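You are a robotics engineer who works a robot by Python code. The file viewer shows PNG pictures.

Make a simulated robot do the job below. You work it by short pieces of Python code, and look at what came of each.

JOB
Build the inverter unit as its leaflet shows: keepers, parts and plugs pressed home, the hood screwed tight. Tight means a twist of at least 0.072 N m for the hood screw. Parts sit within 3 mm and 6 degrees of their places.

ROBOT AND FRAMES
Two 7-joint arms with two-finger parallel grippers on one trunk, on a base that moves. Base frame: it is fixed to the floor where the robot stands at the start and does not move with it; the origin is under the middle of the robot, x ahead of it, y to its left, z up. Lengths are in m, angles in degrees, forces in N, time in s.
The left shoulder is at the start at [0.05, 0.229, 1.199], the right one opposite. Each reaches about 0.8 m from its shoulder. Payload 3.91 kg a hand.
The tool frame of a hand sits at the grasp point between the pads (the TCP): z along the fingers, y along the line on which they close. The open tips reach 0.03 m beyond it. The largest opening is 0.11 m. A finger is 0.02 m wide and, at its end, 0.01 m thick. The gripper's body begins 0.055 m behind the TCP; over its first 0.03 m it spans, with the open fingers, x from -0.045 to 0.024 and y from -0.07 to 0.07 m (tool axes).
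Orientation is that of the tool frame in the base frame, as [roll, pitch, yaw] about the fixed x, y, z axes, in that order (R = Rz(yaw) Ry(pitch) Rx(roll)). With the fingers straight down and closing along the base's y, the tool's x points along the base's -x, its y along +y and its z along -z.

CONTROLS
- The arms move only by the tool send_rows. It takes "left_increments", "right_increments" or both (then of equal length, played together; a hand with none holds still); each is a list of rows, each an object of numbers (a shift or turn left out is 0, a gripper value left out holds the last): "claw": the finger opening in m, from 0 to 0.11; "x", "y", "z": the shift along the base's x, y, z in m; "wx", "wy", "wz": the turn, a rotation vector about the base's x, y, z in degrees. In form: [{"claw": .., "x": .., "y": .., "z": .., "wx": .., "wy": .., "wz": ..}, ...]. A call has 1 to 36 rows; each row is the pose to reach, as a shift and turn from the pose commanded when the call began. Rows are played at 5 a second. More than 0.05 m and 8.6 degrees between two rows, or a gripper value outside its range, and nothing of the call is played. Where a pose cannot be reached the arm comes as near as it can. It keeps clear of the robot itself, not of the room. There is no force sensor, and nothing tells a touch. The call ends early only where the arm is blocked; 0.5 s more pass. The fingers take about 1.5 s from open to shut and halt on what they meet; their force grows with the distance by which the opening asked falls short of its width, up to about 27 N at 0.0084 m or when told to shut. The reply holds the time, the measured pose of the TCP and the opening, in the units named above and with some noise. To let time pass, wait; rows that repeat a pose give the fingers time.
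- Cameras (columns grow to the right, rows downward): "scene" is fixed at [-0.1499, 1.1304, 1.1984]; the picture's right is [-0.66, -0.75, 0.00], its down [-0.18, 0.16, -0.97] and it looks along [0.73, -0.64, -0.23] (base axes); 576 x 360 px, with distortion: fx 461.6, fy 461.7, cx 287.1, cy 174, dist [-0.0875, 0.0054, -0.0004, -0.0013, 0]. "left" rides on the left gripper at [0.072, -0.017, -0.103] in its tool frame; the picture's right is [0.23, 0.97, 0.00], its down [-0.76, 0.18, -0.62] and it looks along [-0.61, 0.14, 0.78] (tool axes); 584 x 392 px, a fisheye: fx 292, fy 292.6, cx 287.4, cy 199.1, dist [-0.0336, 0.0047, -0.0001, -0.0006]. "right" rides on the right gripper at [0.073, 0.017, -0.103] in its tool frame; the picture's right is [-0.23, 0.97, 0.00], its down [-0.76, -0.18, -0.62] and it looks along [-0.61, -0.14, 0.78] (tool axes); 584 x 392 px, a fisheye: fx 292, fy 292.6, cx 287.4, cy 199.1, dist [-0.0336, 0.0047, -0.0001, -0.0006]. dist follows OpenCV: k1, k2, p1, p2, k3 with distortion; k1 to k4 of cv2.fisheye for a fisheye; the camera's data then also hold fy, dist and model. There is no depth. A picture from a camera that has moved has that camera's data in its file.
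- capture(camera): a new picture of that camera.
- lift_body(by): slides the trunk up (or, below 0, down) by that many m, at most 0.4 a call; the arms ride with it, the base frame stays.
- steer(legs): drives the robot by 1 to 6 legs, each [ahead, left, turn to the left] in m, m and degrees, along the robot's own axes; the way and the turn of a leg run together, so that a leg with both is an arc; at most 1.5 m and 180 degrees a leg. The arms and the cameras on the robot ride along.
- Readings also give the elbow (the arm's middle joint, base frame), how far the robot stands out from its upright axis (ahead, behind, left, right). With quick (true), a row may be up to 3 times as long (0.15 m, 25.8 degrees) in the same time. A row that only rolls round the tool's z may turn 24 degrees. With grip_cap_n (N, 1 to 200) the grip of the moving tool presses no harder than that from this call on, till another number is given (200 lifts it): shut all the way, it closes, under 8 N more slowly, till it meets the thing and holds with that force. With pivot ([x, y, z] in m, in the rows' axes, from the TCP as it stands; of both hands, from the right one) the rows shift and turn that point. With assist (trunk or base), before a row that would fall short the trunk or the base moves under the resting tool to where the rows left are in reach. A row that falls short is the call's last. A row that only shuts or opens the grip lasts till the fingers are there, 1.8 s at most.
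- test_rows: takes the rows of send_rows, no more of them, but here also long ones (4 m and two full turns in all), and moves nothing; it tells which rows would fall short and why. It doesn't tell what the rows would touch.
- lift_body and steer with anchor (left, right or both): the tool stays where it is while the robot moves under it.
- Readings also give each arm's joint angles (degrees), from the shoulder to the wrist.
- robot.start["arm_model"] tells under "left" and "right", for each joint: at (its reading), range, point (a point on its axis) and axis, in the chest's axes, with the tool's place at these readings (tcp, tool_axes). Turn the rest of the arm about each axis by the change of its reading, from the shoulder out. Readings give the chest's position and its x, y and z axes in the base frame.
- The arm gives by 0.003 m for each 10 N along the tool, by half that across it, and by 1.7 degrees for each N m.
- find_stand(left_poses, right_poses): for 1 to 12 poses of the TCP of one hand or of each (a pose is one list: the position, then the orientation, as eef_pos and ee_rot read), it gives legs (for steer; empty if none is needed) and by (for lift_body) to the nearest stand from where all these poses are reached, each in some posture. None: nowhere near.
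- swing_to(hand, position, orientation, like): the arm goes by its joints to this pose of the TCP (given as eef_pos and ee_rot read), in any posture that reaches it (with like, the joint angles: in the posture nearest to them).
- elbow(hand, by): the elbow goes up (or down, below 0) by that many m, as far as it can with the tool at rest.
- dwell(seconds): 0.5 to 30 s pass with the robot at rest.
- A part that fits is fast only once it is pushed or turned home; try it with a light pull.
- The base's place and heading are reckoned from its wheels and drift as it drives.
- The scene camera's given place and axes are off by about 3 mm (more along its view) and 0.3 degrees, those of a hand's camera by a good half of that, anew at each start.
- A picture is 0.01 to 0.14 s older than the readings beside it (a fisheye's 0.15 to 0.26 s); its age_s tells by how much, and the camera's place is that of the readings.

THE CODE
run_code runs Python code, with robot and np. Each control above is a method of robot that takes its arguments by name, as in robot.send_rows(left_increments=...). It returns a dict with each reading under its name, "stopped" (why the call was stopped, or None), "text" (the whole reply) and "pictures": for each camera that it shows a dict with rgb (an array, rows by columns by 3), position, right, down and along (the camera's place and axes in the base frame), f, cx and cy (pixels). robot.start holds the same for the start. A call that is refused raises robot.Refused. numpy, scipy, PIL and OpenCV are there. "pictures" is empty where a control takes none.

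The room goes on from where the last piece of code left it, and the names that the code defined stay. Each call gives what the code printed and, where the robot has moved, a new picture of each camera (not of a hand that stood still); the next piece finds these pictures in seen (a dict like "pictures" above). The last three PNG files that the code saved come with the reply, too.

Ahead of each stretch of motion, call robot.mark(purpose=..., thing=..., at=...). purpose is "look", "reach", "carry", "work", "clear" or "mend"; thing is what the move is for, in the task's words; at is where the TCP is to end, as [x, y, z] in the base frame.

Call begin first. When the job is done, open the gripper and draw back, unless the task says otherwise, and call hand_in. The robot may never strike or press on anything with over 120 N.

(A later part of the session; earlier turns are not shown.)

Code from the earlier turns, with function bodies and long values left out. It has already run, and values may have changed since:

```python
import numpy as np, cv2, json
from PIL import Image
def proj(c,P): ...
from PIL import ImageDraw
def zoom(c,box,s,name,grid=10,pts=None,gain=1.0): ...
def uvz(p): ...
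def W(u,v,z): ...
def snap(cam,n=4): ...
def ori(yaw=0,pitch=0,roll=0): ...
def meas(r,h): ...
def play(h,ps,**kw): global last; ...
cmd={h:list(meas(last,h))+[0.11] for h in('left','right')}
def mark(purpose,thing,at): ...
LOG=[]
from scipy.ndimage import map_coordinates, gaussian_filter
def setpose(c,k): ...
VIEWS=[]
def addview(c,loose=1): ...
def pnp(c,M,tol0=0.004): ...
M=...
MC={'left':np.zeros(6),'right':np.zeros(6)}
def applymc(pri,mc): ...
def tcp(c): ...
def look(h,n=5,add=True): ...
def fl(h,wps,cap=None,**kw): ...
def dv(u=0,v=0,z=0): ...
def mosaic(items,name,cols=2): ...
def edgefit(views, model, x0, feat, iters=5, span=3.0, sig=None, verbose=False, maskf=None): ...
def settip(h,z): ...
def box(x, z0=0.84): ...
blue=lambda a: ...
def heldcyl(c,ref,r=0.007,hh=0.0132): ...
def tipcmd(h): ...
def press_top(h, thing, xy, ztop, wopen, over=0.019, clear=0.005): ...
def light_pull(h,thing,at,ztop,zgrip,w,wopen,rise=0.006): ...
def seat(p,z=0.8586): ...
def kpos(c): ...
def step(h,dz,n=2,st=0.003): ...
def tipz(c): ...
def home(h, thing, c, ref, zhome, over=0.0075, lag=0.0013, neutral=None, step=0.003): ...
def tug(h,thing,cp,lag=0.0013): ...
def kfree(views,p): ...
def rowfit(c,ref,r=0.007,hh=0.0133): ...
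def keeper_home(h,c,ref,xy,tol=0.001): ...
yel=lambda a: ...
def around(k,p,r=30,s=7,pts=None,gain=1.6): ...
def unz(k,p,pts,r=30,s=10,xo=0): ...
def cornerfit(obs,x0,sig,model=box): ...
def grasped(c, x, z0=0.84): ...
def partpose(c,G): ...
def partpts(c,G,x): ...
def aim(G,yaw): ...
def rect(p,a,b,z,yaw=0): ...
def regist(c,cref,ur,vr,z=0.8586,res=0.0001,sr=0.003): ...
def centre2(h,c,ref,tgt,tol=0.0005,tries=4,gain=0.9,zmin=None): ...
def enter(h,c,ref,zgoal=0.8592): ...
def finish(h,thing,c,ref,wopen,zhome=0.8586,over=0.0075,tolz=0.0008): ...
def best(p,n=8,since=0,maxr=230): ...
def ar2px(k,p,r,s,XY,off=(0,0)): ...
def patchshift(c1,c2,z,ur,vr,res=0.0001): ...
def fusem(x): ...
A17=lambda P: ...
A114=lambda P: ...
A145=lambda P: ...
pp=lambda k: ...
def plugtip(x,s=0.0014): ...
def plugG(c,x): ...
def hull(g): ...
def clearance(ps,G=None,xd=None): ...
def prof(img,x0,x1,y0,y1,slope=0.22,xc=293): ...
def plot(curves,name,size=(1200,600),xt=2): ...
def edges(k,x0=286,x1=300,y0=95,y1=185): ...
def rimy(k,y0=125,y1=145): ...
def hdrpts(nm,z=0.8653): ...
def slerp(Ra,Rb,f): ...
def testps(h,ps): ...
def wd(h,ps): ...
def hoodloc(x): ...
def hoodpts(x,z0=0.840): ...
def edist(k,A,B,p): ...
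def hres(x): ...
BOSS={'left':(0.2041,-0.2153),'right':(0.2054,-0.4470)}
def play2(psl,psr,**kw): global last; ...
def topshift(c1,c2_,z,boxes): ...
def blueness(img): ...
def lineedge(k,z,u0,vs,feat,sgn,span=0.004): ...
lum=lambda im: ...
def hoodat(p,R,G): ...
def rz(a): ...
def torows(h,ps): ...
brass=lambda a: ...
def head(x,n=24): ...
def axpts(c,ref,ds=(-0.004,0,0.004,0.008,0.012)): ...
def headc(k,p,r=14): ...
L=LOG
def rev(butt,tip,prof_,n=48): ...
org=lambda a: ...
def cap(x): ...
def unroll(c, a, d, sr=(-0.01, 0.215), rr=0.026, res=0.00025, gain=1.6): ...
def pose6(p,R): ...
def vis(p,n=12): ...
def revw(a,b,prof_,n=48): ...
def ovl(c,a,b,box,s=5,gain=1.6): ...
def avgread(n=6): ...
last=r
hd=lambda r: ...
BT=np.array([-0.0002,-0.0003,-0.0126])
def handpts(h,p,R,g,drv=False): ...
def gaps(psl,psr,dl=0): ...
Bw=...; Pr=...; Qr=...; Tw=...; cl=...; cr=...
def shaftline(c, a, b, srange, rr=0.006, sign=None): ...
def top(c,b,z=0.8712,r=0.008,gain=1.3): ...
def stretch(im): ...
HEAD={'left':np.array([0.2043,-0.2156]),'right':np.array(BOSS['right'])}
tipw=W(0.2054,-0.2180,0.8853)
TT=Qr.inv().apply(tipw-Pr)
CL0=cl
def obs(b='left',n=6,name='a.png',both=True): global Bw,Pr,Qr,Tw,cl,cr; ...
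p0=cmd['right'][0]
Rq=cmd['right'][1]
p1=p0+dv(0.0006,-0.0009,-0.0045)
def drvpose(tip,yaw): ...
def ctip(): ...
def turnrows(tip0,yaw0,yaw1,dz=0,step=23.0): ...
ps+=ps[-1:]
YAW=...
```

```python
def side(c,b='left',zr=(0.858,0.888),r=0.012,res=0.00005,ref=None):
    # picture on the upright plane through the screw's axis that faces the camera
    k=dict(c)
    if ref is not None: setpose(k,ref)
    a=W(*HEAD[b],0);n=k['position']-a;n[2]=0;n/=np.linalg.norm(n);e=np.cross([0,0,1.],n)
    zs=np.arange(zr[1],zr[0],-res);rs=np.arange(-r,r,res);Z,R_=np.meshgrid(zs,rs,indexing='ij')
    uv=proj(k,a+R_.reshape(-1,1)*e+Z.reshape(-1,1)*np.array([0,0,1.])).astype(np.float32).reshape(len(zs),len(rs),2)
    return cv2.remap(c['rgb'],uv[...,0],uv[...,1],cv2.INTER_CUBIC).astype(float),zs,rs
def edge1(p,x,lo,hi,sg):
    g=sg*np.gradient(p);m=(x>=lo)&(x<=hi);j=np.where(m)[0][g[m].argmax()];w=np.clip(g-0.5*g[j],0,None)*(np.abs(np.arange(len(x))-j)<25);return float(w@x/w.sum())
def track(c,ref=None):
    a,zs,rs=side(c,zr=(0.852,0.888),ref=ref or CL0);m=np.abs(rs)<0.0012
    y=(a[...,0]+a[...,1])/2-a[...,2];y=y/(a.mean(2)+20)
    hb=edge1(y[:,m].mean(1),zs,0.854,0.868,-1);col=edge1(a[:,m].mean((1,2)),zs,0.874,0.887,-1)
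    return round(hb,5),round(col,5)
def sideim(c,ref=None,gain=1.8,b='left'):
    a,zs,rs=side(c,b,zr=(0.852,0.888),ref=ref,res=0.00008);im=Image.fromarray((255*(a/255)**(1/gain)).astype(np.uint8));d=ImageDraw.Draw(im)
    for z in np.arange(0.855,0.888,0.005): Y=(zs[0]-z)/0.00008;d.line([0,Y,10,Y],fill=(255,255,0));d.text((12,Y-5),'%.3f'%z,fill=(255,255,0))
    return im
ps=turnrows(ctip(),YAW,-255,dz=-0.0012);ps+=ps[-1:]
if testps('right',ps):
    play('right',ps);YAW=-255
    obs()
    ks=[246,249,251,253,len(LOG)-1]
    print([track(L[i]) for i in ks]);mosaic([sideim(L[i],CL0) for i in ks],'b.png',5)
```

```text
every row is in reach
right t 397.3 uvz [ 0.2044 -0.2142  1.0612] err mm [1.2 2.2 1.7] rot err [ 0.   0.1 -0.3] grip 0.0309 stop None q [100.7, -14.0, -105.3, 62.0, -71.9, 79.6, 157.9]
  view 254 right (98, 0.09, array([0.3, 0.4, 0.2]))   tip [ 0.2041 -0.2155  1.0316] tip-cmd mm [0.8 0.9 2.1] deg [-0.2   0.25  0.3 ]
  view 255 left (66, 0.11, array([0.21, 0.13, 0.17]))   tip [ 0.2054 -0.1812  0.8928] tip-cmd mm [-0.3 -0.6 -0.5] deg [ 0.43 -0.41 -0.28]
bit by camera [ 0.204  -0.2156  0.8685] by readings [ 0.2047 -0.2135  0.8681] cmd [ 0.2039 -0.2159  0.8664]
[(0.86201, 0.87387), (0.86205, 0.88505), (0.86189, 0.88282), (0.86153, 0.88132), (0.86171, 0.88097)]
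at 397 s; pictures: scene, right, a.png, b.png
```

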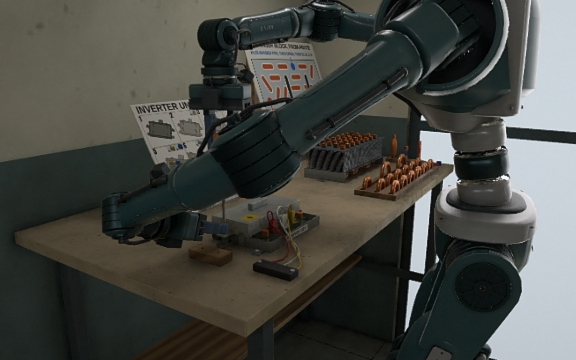

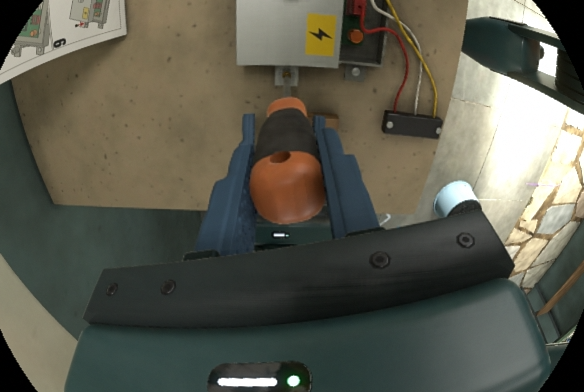

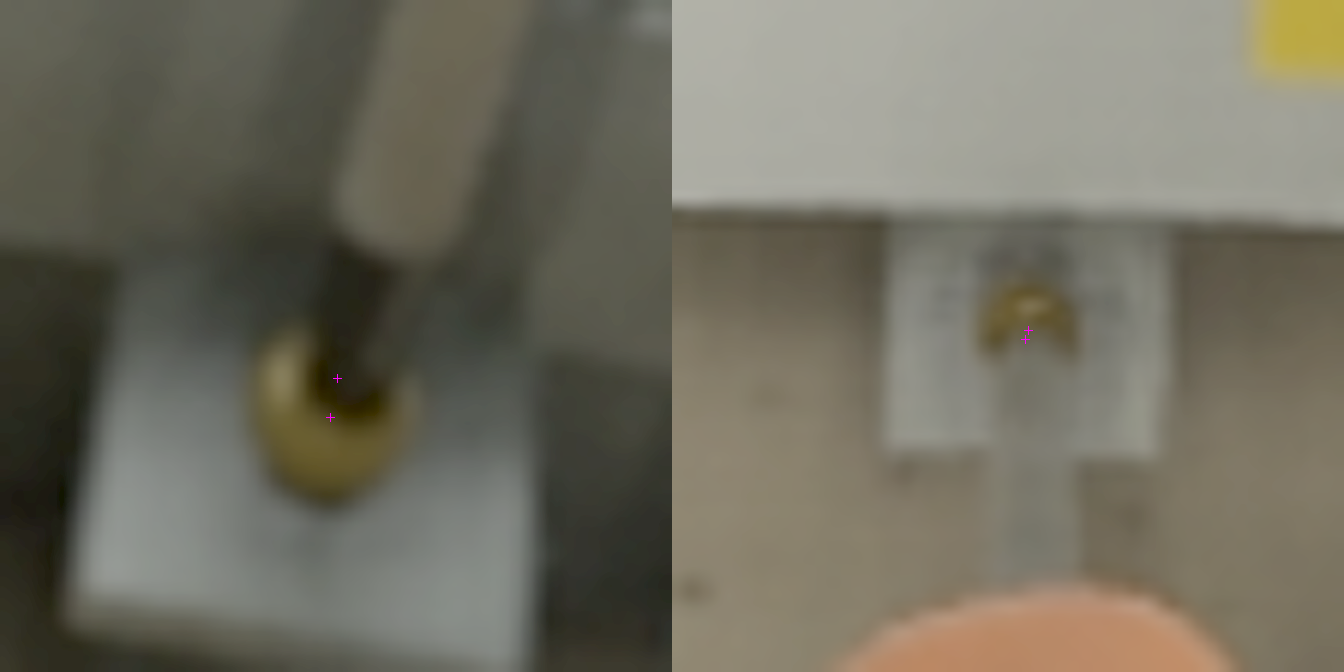

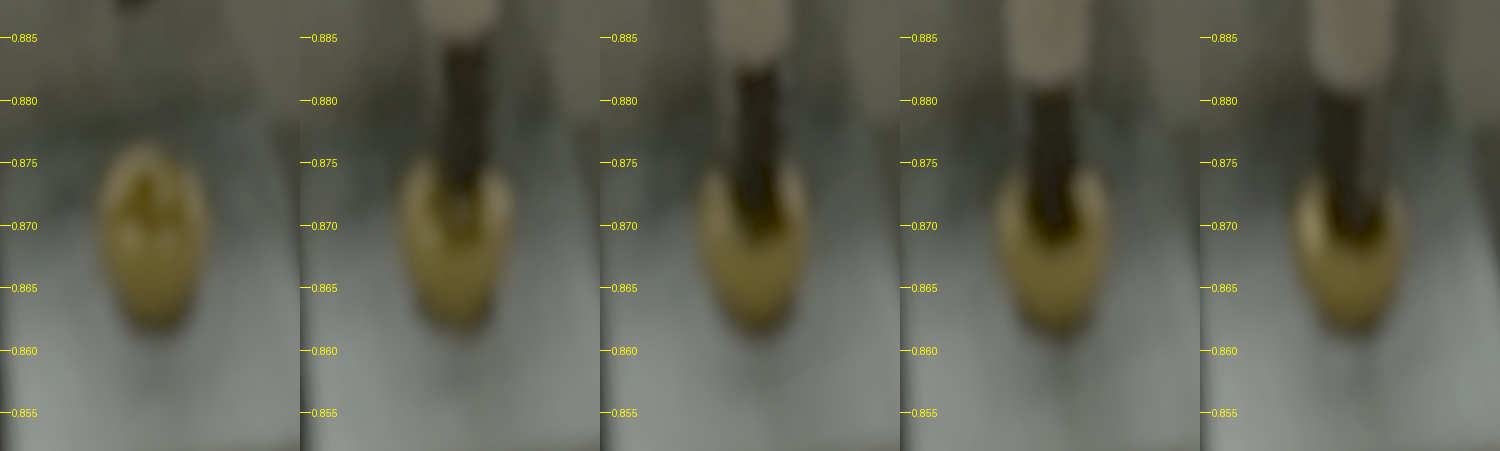

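```python
AIM={'left':np.array([0.2039,-0.2159])}
def backrows(b,ztop,yaw0,yaw1,tip0=None,zend=0.001):
    t0=ctip() if tip0 is None else tip0;up=W(*AIM[b],ztop+0.0035)
    ps=[drvpose(t0*0.5+up*0.5,yaw0),drvpose(up,yaw0)]
    rr=turnrows(up,yaw0,yaw1);n=len(rr)
    for i,f in ((n-3,0.3),(n-2,0.7),(n-1,1.0)): rr[i]=(rr[i][0]-[0,0,(0.0035-zend)*f],rr[i][1],0.0)
    return ps+rr
ZTOP=0.8711
ps=backrows('left',ZTOP,YAW,21);ps+=ps[-1:]
if testps('right',ps):
    play('right',ps);YAW=21
    obs();print(track(cl));mosaic([sideim(L[i],CL0) for i in (249,255,len(LOG)-1)],'b.png',5)
```

```text
every row is in reach
right t 400.8 uvz [ 0.2042 -0.2135  1.0657] err mm [0.8 1.8 0.5] rot err [-0.1  0.1 -0. ] grip 0.0309 stop None q [93.4, -13.2, -93.7, 61.3, -84.9, 87.7, -116.9]
  view 256 right (89, 0.12, array([0.34, 0.34, 0.22]))   tip [ 0.2042 -0.2132  1.0352] tip-cmd mm [0.9 2.1 0. ] deg [-0.1   0.03 -1.34]
  view 257 left (62, 0.11, array([0.23, 0.14, 0.17]))   tip [ 0.2058 -0.1814  0.8925] tip-cmd mm [ 0.1 -0.8 -0.8] deg [ 0.43 -0.38 -0.28]
bit by camera [ 0.2047 -0.2141  0.8721] by readings [ 0.2044 -0.2143  0.8726] cmd [ 0.2039 -0.2159  0.8721]
(0.86176, 0.88387)
at 401 s; pictures: scene, right, a.png, b.png
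```

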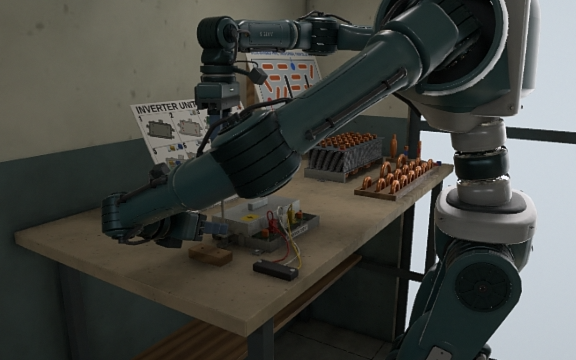

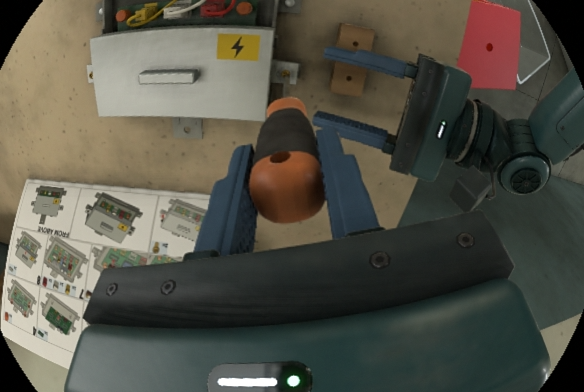

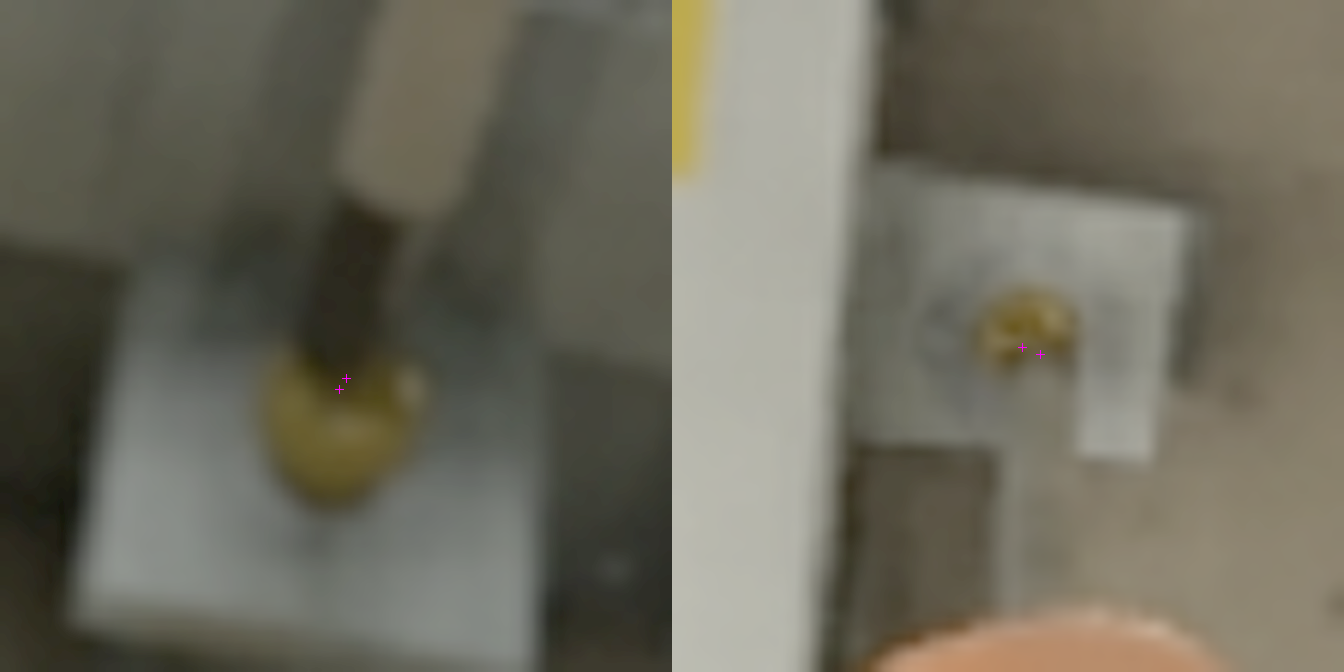

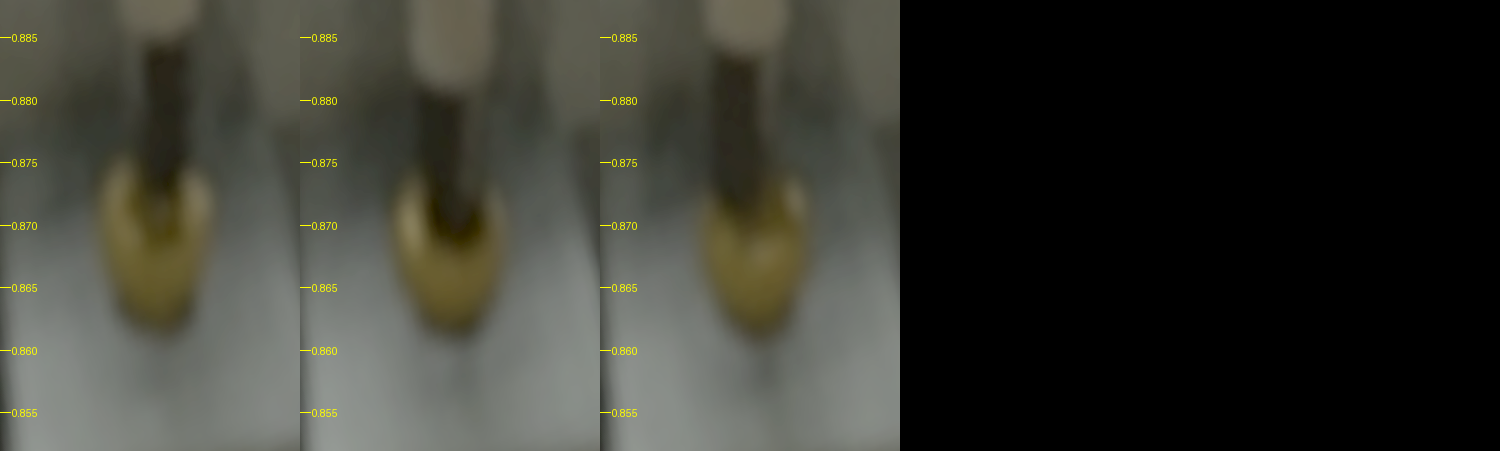

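```python
import time
def inrows(b,zin,yaw0,yaw1,tip0=None,dz=-0.0005):
    t0=ctip() if tip0 is None else tip0;a=W(*AIM[b],t0[2]-0.0005);d=W(*AIM[b],zin)
    return [drvpose(a,yaw0),drvpose(a*0.4+d*0.6,yaw0),drvpose(d,yaw0-2)]+turnrows(d,yaw0-2,yaw1,dz=dz)
AIM['left']+=[-0.0003,-0.0012]
ps=inrows('left',0.8662,YAW,-255);ps+=ps[-1:]
if testps('right',ps):
    play('right',ps);YAW=-255
    time.sleep(0.2);obs();print(track(cl));mosaic([sideim(L[i],CL0) for i in (253,255,len(LOG)-1)],'b.png',3)
```

```text
every row is in reach
right t 404.3 uvz [ 0.2034 -0.2175  1.0605] err mm [0.5 0.1 1.7] rot err [0.3 0.2 0.3] grip 0.0309 stop None q [99.8, -13.2, -104.3, 63.0, -73.6, 79.7, 158.1]
  view 258 right (8, 0.36, array([1.05, 1.27, 1.03]))   tip [ 0.2034 -0.215   1.0318] tip-cmd mm [0.4 2.6 3. ] deg [ 0.46  0.2  -0.07]
  view 259 left (62, 0.1, array([0.22, 0.14, 0.17]))   tip [ 0.2054 -0.1813  0.8927] tip-cmd mm [-0.3 -0.7 -0.6] deg [ 0.45 -0.44 -0.26]
bit by camera [ 0.2035 -0.2132  0.8687] by readings [ 0.2038 -0.2161  0.8674] cmd [ 0.2036 -0.2171  0.8657]
(0.86166, 0.88052)
at 404 s; pictures: scene, right, a.png, b.png
```

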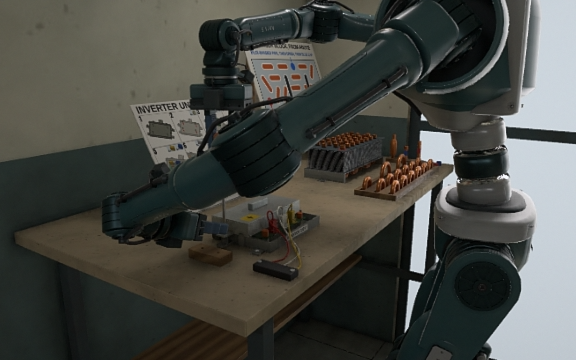

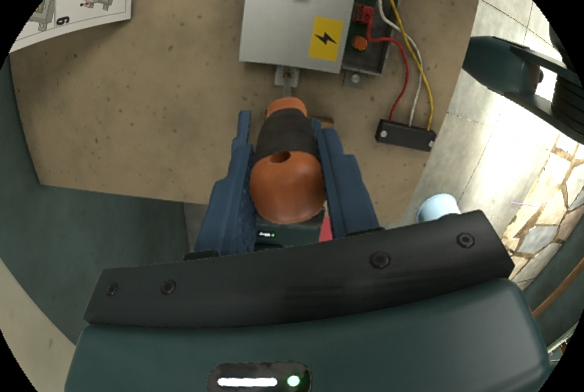

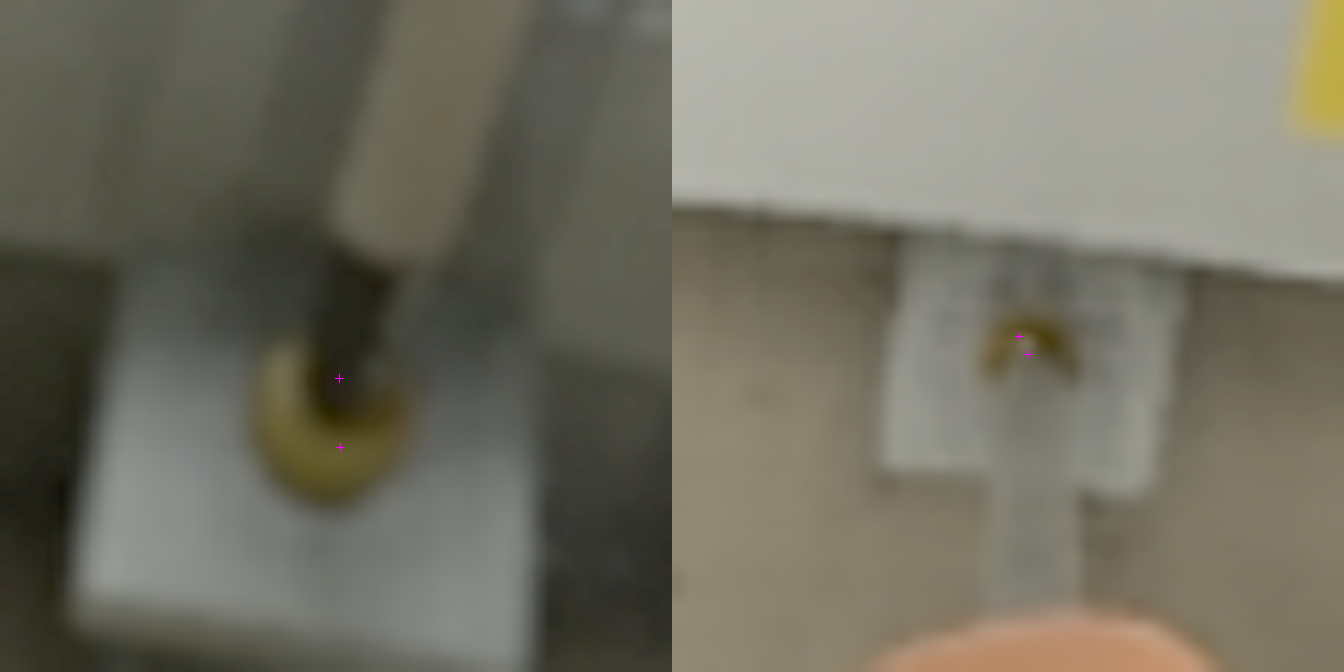

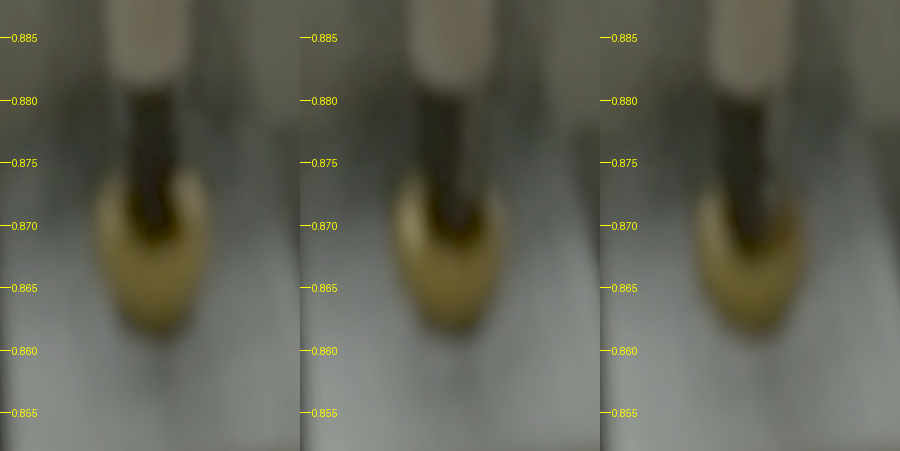

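```python
def backrows(b,ztop,yaw0,yaw1,tip0=None,zend=0.001):
    t0=ctip() if tip0 is None else tip0;up=W(*AIM[b],ztop+0.003)
    ps=[drvpose(t0*0.4+up*0.6,yaw0),drvpose(up,yaw0)]+turnrows(up,yaw0,yaw1)
    ps[-1]=(ps[-1][0]-[0,0,0.0006],ps[-1][1],0.0)
    return ps+[drvpose(W(*AIM[b],ztop+zend),yaw1)]*2
def bitnow(n=4):
    global cr,Pr,Qr,Tw
    c=snap('right',n);c.pop('rs');c['cmd']=list(cmd['right']);c['h']='right';c['r']={k:v for k,v in last.items() if k!='pictures'};LOG.append(c)
    addview(c);VIEWS.pop();c['pri2']=applymc(c['pri'],MC['right']);setpose(c,c['pri2']);q=pnp(c,M)
    cr=c;Pr,Qr=tcp(c);Tw=Pr+Qr.apply(TT);m=meas(last,'right');rd=uvz(m[0]+m[1].apply(TT))
    print('   view',len(LOG)-1,q[:2],'bit',uvz(Tw),'readings',rd,'cmd',uvz(ctip()));return uvz(Tw),q[0],rd
def leftnow(n=6):
    global cl
    c=snap('left',n);c.pop('rs');c['h']='left';c['cmd']=list(cmd['left']);c['r']={k:v for k,v in last.items() if k!='pictures'};setpose(c,CL0);LOG.append(c);cl=c;return c
def reenter(b,ztop,y1=21):
    global YAW
    ps=backrows(b,ztop,YAW,y1)
    assert testps('right',ps)
    play('right',ps);YAW=y1
    p,n,rd=bitnow();assert n>40
    e=HEAD[b]-p[:2];print('   aim error mm',(e*1000).round(1));assert np.linalg.norm(e)<0.004
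    AIM[b]=AIM[b]+0.8*e
def stroke(b,ztop,y1=-255,press=0.0022):
    global YAW
    ps=inrows(b,ztop-0.0027-press,YAW,y1,dz=-0.0007*(YAW-y1)/360)
    assert testps('right',ps)
    play('right',ps);ztop-=0.0007*(YAW-6-y1)/360;YAW=y1;return ztop
ZTOP=0.8706;ims=[]
for k in range(2):
    reenter('left',ZTOP);ims.append(sideim(leftnow()))
    ZTOP=stroke('left',ZTOP);c=leftnow();print('TRACK',track(c),round(ZTOP,4));ims.append(sideim(c))
mosaic(ims,'b.png',4)
```

```text
every row is in reach
right t 407.7 uvz [ 0.2031 -0.2156  1.0649] err mm [0.  0.9 0.2] rot err [ 0.1  0.2 -0.2] grip 0.0309 stop None q [92.9, -12.5, -93.6, 62.4, -85.3, 87.4, -116.4]
   view 260 (93, 0.11) bit [ 0.2032 -0.2147  0.8722] readings [ 0.2031 -0.2157  0.8718] cmd [ 0.2036 -0.2171  0.8716]
   aim error mm [ 1.1 -0.9]
every row is in reach
right t 411.3 uvz [ 0.2058 -0.2144  1.0601] err mm [2.  3.9 1.8] rot err [-0.1  0.5 -0.1] grip 0.0309 stop None q [99.0, -13.7, -103.6, 61.5, -74.0, 80.8, 157.7]
TRACK (0.8614, 0.8796) 0.8701
every row is in reach
right t 414.7 uvz [ 0.2062 -0.2162  1.0638] err mm [ 2.3  1.  -0.4] rot err [-0.  -0.  -0.2] grip 0.0309 stop None q [92.8, -12.4, -93.6, 62.4, -85.6, 87.5, -116.4]
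   view 263 (97, 0.11) bit [ 0.2053 -0.2167  0.8717] readings [ 0.2067 -0.2168  0.8707] cmd [ 0.2045 -0.2178  0.8711]
   aim error mm [-1.   1.1]
every row is in reach
right t 418.3 uvz [ 0.204  -0.2165  1.0587] err mm [1.  0.9 1. ] rot err [0.  0.1 0.1] grip 0.0309 stop None q [98.8, -13.2, -102.8, 62.7, -75.4, 80.9, 158.5]
TRACK (0.86139, 0.87909) 0.8696
at 418 s; pictures: scene, b.png
```

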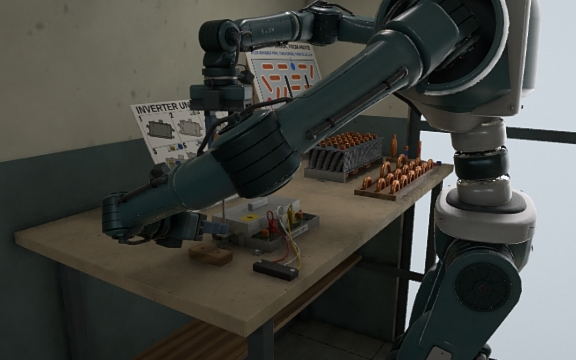

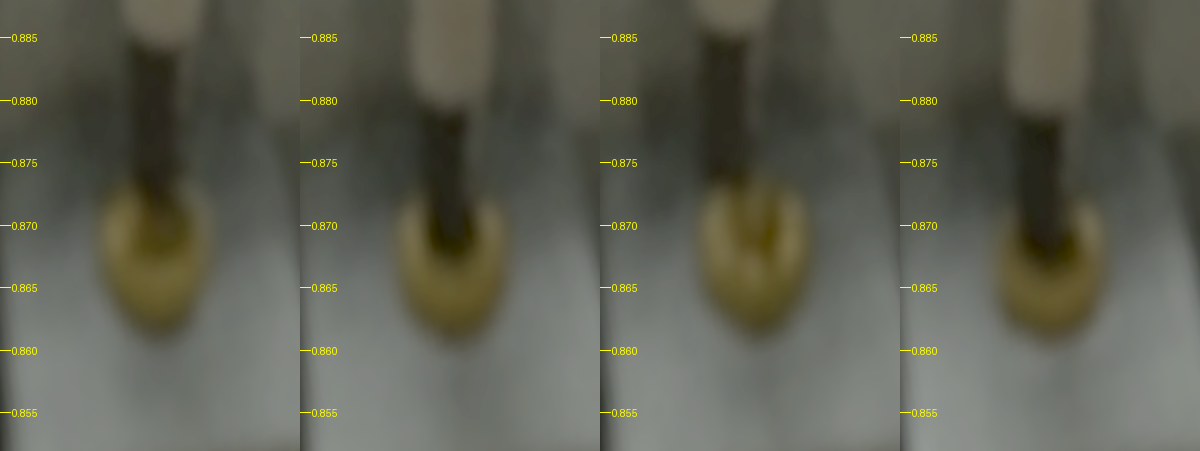

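```python
ZTOP=0.8693
reenter('left',ZTOP);c1_=leftnow()
ZTOP=stroke('left',ZTOP);c=leftnow();print('TRACK',track(c),round(ZTOP,4))
mosaic([sideim(k) for k in (L[246],L[262],L[265],c1_,c)],'b.png',5)
for k in (L[246],L[264],c1_):
    kk=dict(k);setpose(kk,CL0)
    x,e=edgefit([kk],head,[*HEAD['left'],0.004,0.866,0.0038],brass,sig=[0.001,0.00005,0.0003,0.002,0.002],iters=7);print(x.round(4),'top',round(x[3]+x[4],4),e)
```

```text
every row is in reach
right t 421.9 uvz [ 0.2044 -0.2153  1.0625] err mm [ 1.3  1.  -0.9] rot err [-0.   0.2 -0.3] grip 0.0309 stop None q [92.7, -12.4, -93.2, 62.4, -85.8, 87.8, -116.2]
   view 266 (93, 0.1) bit [ 0.2044 -0.216   0.8697] readings [ 0.2042 -0.2159  0.8694] cmd [ 0.2037 -0.2169  0.8703]
   aim error mm [-0.1  0.4]
every row is in reach
right t 425.5 uvz [ 0.2045 -0.215   1.0584] err mm [1.6 2.1 1.4] rot err [-0.   0.2 -0.3] grip 0.0309 stop None q [97.1, -13.0, -100.5, 62.2, -77.8, 82.7, 159.0]
TRACK (0.86118, 0.87858) 0.8688
[ 0.2041 -0.2156  0.0039  0.8663  0.0049] top 0.8713 0.22
[ 0.204  -0.2156  0.0045  0.8671  0.0042] top 0.8713 0.29
[ 0.2038 -0.2156  0.0043  0.8662  0.0028] top 0.869 0.2
at 426 s; pictures: scene, b.png
```

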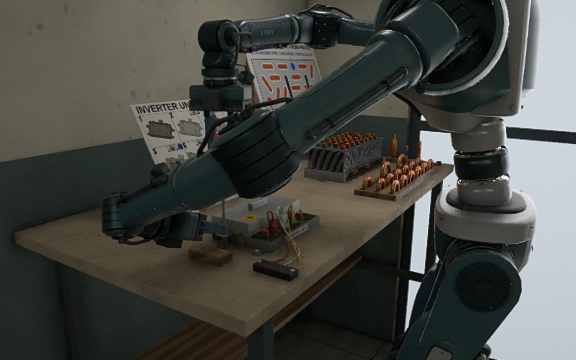

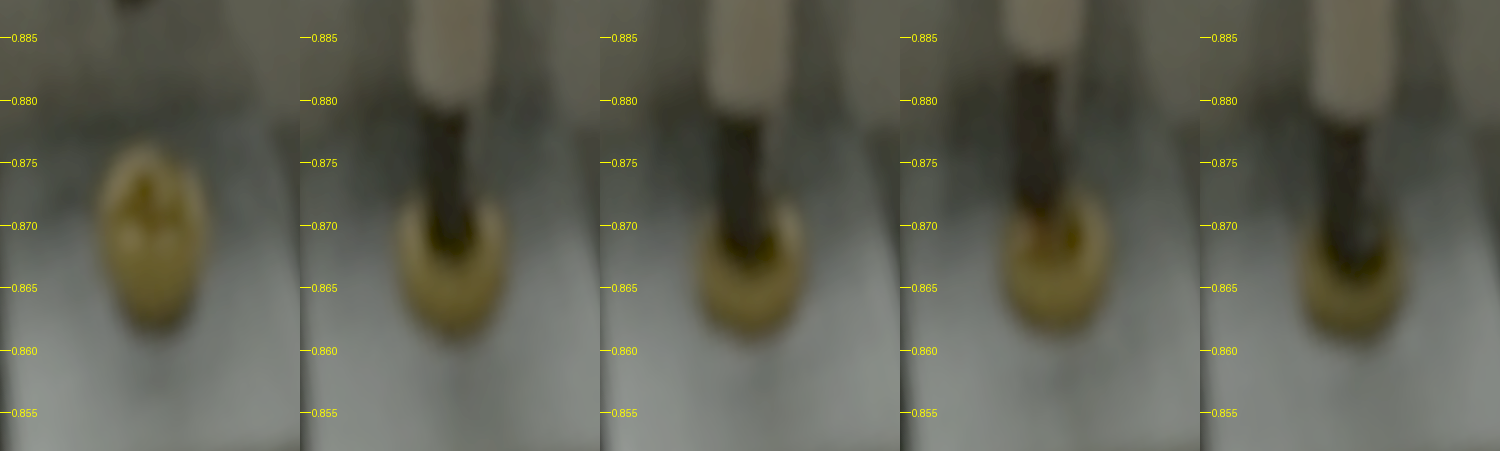

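```python
def handim(c): return zoom(c,(240,68,335,230),4,'x.tmp.bmp',10,gain=1.8)
def inhand(c):
    a=c['rgb'].astype(float);o=(a[...,0]-a[...,1])/(a.sum(2)/3+15)
    ys=np.arange(392.);xs=np.arange(584.)
    def e1(p,x,lo,hi,sg):
        xx=np.arange(lo-3,hi+3,0.1);pp=map_coordinates(p,[xx],order=3);g=sg*np.gradient(pp);j=g.argmax();w=np.clip(g-0.5*g[j],0,None)*(np.abs(np.arange(len(xx))-j)<25);return round(float(w@xx/w.sum()),2)
    neck=e1(o[:,283:290].mean(1),ys,92,100,1);butt=e1(o[:,283:290].mean(1),ys,216,228,-1)
    nl=e1(o[104:108].mean(0),xs,264,274,1);nr=e1(o[104:108].mean(0),xs,298,309,-1)
    r=a[...,0][152:166,258:312];bg=cv2.morphologyEx(r,cv2.MORPH_CLOSE,np.ones((1,31)));w=np.clip((bg-r)/bg-0.12,0,None)*(o[152:166,258:312]>0.3)
    hx=float((w.sum(0)@np.arange(258,312))/max(w.sum(),1e-6))
    return dict(neck=neck,neckx=round((nl+nr)/2,2),butt=butt,hole=round(hx,1))
for i in (243,247,248,250,252,254,256,260,263,266): print(i,inhand(L[i]))
def stroke(b,ztop,y1=-255,press=0.0022,**kw):
    global YAW
    ps=inrows(b,ztop-0.0027-press,YAW,y1,dz=-0.0007*(YAW-y1)/360)
    assert testps('right',ps)
    play('right',ps,**kw);ztop-=0.0007*(YAW-6-y1)/360;YAW=y1;return ztop
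reenter('left',ZTOP);c1_=leftnow();h0=cr
ZTOP=stroke('left',ZTOP,grip_cap_n=10);c=leftnow();print('TRACK',track(c),round(ZTOP,4));h1=snap('right',3);print(inhand(h0),inhand(h1))
mosaic([sideim(k) for k in (L[268],c1_,c)],'b.png',3);mosaic([handim(h0),handim(h1)],'a.png',2)
```

```text
243 {'neck': 97.26, 'neckx': 286.09, 'butt': 222.76, 'hole': 285.1}
247 {'neck': 96.92, 'neckx': 286.12, 'butt': 222.51, 'hole': 281.9}
248 {'neck': 96.9, 'neckx': 286.08, 'butt': 222.51, 'hole': 281.5}
250 {'neck': 96.83, 'neckx': 285.99, 'butt': 222.52, 'hole': 281.3}
252 {'neck': 97.45, 'neckx': 286.69, 'butt': 222.59, 'hole': 283.1}
254 {'neck': 97.05, 'neckx': 286.86, 'butt': 223.94, 'hole': 282.1}
256 {'neck': 97.29, 'neckx': 285.62, 'butt': 222.43, 'hole': 282.3}
260 {'neck': 97.29, 'neckx': 285.74, 'butt': 222.41, 'hole': 281.8}
263 {'neck': 97.41, 'neckx': 286.13, 'butt': 222.38, 'hole': 282.3}
266 {'neck': 97.19, 'neckx': 285.92, 'butt': 222.4, 'hole': 281.7}
every row is in reach
right t 429.3 uvz [ 0.2042 -0.2169  1.0617] err mm [ 1.1 -0.9 -1.2] rot err [-0.1  0.1 -0.4] grip 0.0309 stop None q [92.3, -12.5, -92.8, 62.2, -86.4, 88.2, -116.3]
   view 269 (91, 0.11) bit [ 0.2049 -0.2162  0.8698] readings [ 0.2044 -0.2177  0.8686] cmd [ 0.2036 -0.2166  0.8698]
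   aim error mm [-0.6  0.6]
every row is in reach
right t 433.1 uvz [ 0.203  -0.2157  1.0562] err mm [ 0.6  0.9 -0.2] rot err [ 0.1 -0.1 -0.2] grip 0.0293 stop None q [96.5, -12.9, -100.5, 62.8, -78.9, 82.4, 159.5]
TRACK (0.86123, 0.87896) 0.8682
{'neck': 97.29, 'neckx': 286.0, 'butt': 222.35, 'hole': 282.2} {'neck': 95.88, 'neckx': 286.33, 'butt': 223.88, 'hole': 281.0}
at 433 s; pictures: scene, b.png, a.png
```

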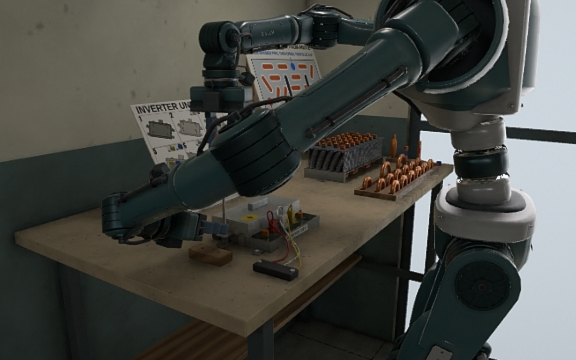

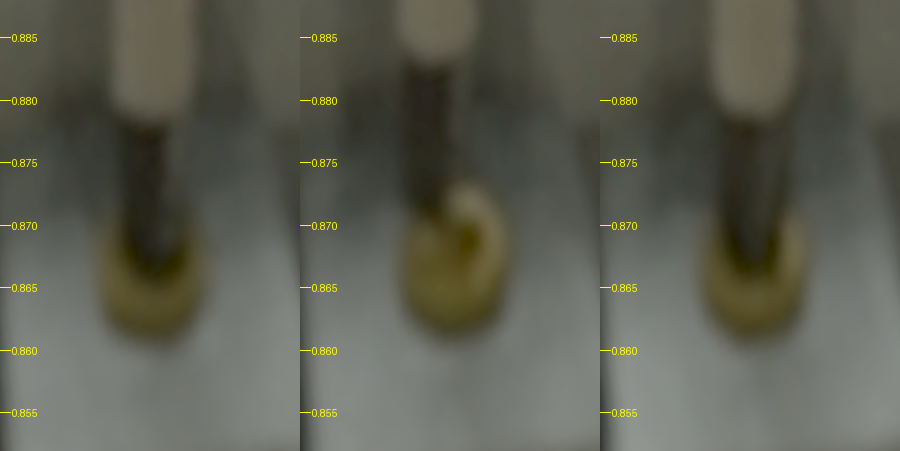

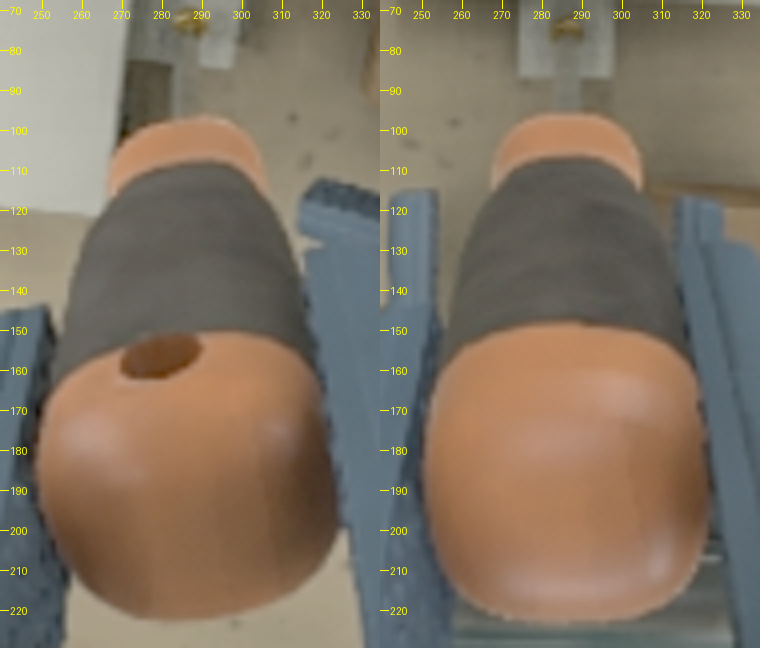

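```python
print(uvz(CL0['position']))
def sideat(c,uv,z0,r=0.010,res=0.00005,gain=1.6):
    a=W(*uv,0);n=c['position']-a;n[2]=0;d=np.linalg.norm(n);n/=d;e=np.cross([0,0,1.],n);tn=(c['position'][2]-z0)/d
    zs=np.arange(z0+0.012,z0-0.010,-res);rs=np.arange(-r,r,res);Z,R_=np.meshgrid(zs,rs,indexing='ij')
    uvp=proj(c,a+R_.reshape(-1,1)*e+Z.reshape(-1,1)*np.array([0,0,1.])).astype(np.float32).reshape(len(zs),len(rs),2)
    im=cv2.remap(c['rgb'],uvp[...,0],uvp[...,1],cv2.INTER_CUBIC);im=Image.fromarray((255*(im/255.)**(1/gain)).astype(np.uint8));dr=ImageDraw.Draw(im)
    for t in np.linspace(0,2*np.pi,40):
        P=a+[0,0,z0]+0.004*(np.cos(t)*n+np.sin(t)*e);ray=P-c['position'];s=-((c['position']-a)@n)/(ray@n);X=c['position']+s*ray
        x=((X-a)@e+r)/res;y=(zs[0]-X[2])/res;dr.ellipse([x-1,y-1,x+1,y+1],fill=(255,0,255))
    dr.text((4,4),'el %.0f d %.3f'%(np.degrees(np.arctan(tn)),np.linalg.norm(c['position']-a-[0,0,z0])),fill=(255,255,0));return im
# the screws in the block: place them from steep views first
for p in ((0.1618,-0.147),(0.2018,-0.147)):
    cand=[]
    for d,i,h,q in best((*p,0.859),60):
        if i>216: continue
        cp_=uvz(L[i]['position']);el=np.degrees(np.arctan2(cp_[2]-0.857,np.hypot(cp_[0]-p[0],cp_[1]-p[1])));cand.append((i,d,round(el),round(np.degrees(np.arctan2(cp_[1]-p[1],cp_[0]-p[0])))))
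    print([(i,float(d),e,a) for i,d,e,a in cand])
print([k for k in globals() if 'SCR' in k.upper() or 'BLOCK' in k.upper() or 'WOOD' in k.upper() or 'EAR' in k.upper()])
```

```text
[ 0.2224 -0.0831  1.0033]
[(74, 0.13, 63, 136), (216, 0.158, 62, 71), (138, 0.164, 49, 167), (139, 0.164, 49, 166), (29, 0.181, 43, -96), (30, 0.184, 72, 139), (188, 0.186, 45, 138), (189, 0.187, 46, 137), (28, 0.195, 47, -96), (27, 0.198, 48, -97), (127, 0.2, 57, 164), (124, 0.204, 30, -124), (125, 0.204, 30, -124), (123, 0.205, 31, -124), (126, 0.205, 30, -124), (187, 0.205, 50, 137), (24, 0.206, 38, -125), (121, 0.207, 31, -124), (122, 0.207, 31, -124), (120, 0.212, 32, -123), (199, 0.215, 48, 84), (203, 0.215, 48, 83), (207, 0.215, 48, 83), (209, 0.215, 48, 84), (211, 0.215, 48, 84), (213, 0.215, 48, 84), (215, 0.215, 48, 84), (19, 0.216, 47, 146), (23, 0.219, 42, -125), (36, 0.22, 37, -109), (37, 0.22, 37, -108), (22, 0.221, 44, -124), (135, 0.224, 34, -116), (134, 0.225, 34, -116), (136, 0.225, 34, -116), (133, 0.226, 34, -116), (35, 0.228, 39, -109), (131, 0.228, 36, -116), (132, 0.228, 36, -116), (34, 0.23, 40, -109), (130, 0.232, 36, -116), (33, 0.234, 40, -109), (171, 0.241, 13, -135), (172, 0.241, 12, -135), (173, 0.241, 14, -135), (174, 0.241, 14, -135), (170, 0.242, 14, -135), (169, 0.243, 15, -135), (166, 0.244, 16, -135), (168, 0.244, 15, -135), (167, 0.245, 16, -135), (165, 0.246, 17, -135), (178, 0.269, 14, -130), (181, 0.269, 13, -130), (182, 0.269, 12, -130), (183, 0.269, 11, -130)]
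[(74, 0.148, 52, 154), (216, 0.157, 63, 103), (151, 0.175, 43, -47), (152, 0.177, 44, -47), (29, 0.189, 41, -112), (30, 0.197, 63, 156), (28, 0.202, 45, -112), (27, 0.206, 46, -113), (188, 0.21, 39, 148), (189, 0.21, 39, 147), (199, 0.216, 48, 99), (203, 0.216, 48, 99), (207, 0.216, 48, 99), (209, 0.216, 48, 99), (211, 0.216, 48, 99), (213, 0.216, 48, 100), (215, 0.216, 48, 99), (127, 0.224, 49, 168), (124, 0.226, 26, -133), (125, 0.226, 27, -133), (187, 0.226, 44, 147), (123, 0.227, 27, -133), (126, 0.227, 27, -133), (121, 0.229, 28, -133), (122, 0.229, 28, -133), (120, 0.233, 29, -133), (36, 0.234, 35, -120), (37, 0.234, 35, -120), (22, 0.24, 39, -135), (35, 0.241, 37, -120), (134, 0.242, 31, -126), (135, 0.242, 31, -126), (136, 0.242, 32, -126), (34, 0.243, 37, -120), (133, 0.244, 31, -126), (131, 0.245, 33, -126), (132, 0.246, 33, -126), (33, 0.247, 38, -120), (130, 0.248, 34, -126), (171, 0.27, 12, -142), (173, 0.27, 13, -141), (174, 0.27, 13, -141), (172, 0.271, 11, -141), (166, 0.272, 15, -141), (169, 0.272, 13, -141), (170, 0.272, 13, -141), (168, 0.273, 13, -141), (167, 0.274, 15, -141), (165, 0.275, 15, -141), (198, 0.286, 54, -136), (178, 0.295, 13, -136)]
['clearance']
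at 433 s; pictures: none, as the robot has not moved
```

```python
vs=[L[i] for i in (74,216,138,29,30,188,124,187,24,199,135,171,28)]
x,e=edgefit(vs,head,[0.1618,-0.147,0.004,0.857,0.0035],brass,sig=[0.002,0.002,0.001,0.002,0.002],iters=8);print(x.round(4),e);XH=x
mosaic([sideat(L[i],x[:2],x[3]) for i in (74,29,188,124,187,199,171,174)]+[sideat(L[i],HEAD['left'],0.8641) for i in (246,268)]+[sideat(cl,HEAD['left'],0.8641),sideat(L[270],HEAD['left'],0.8641)],'a.png',4)
```

```text
[ 0.1618 -0.1467  0.0043  0.8585  0.0019] 0.25
at 433 s; pictures: a.png
```

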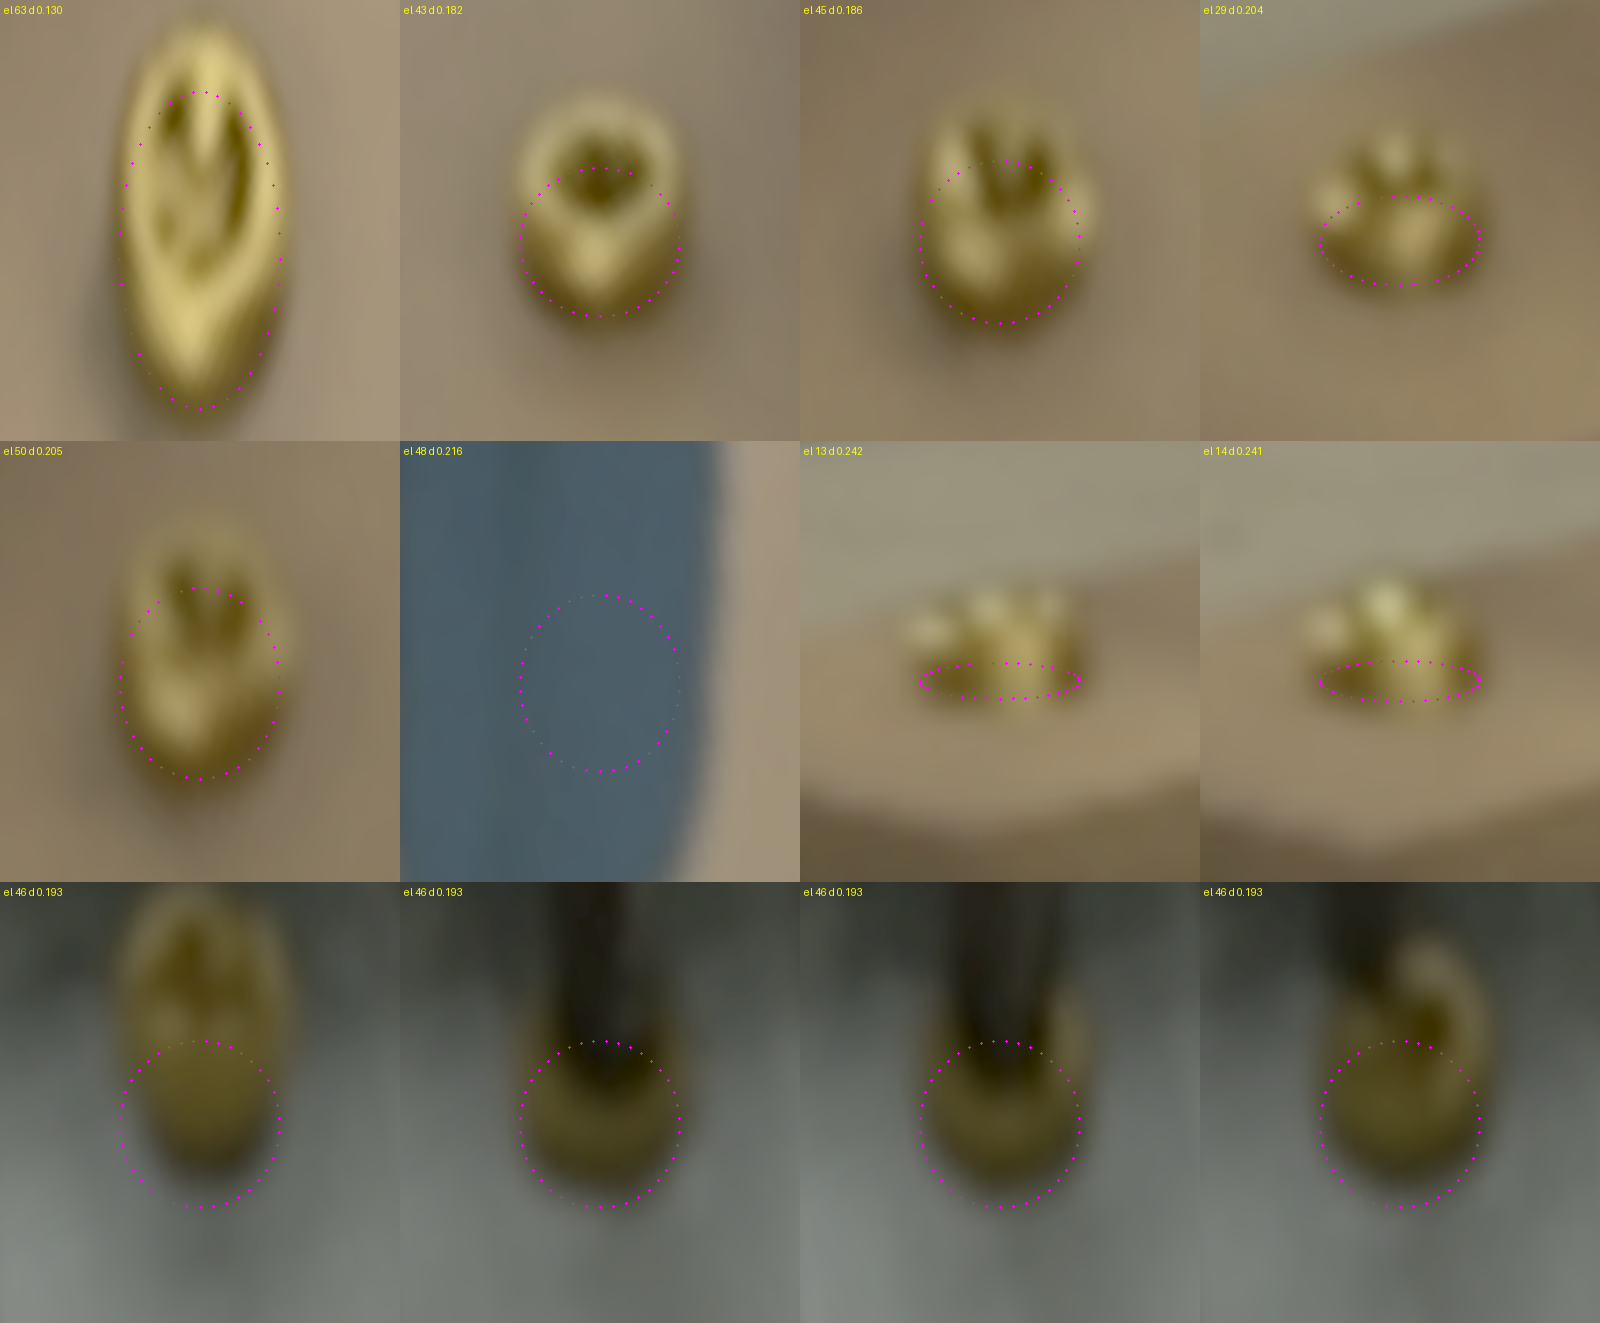

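```python
p,n,rd=bitnow(6);hA=cr;zA=Pr[2]-cmd['right'][0][2];print(inhand(hA),round(zA*1000,2))
p0,Rq,_=cmd['right']
play('right',[(p0-[0,0,0.0025],Rq,0.0),(p0-[0,0,0.005],Rq,0.0),(p0-[0,0,0.005],Rq,0.0)])
p,n,rd=bitnow(6);hB=cr;zB=Pr[2]-cmd['right'][0][2];print(inhand(hB),round(zB*1000,2),'force about',round((zB-zA)/0.0003,1))
c=leftnow();print(track(c));mosaic([handim(h0),handim(hA),handim(hB)],'a.png',3);mosaic([sideim(k) for k in (L[268],L[271],c)],'b.png',3)
```

```text
view 272 (101, 0.09) bit [ 0.204  -0.2158  0.8637] readings [ 0.204  -0.2151  0.8631] cmd [ 0.2031 -0.2161  0.8633]
{'neck': 95.93, 'neckx': 286.3, 'butt': 223.95, 'hole': 280.1} 0.4
right t 433.8 uvz [ 0.2029 -0.2159  1.0562] err mm [0.5 0.7 4.8] rot err [ 0.2 -0.1 -0.2] grip 0.0293 stop None q [96.4, -12.9, -100.5, 62.9, -79.1, 82.2, 159.5]
   view 273 (101, 0.08) bit [ 0.2041 -0.2158  0.8638] readings [ 0.2041 -0.215   0.8631] cmd [ 0.2031 -0.2161  0.8583]
{'neck': 96.0, 'neckx': 286.81, 'butt': 224.11, 'hole': 281.0} 5.42 force about 16.7
(0.86064, 0.87836)
at 434 s; pictures: scene, a.png, b.png
```

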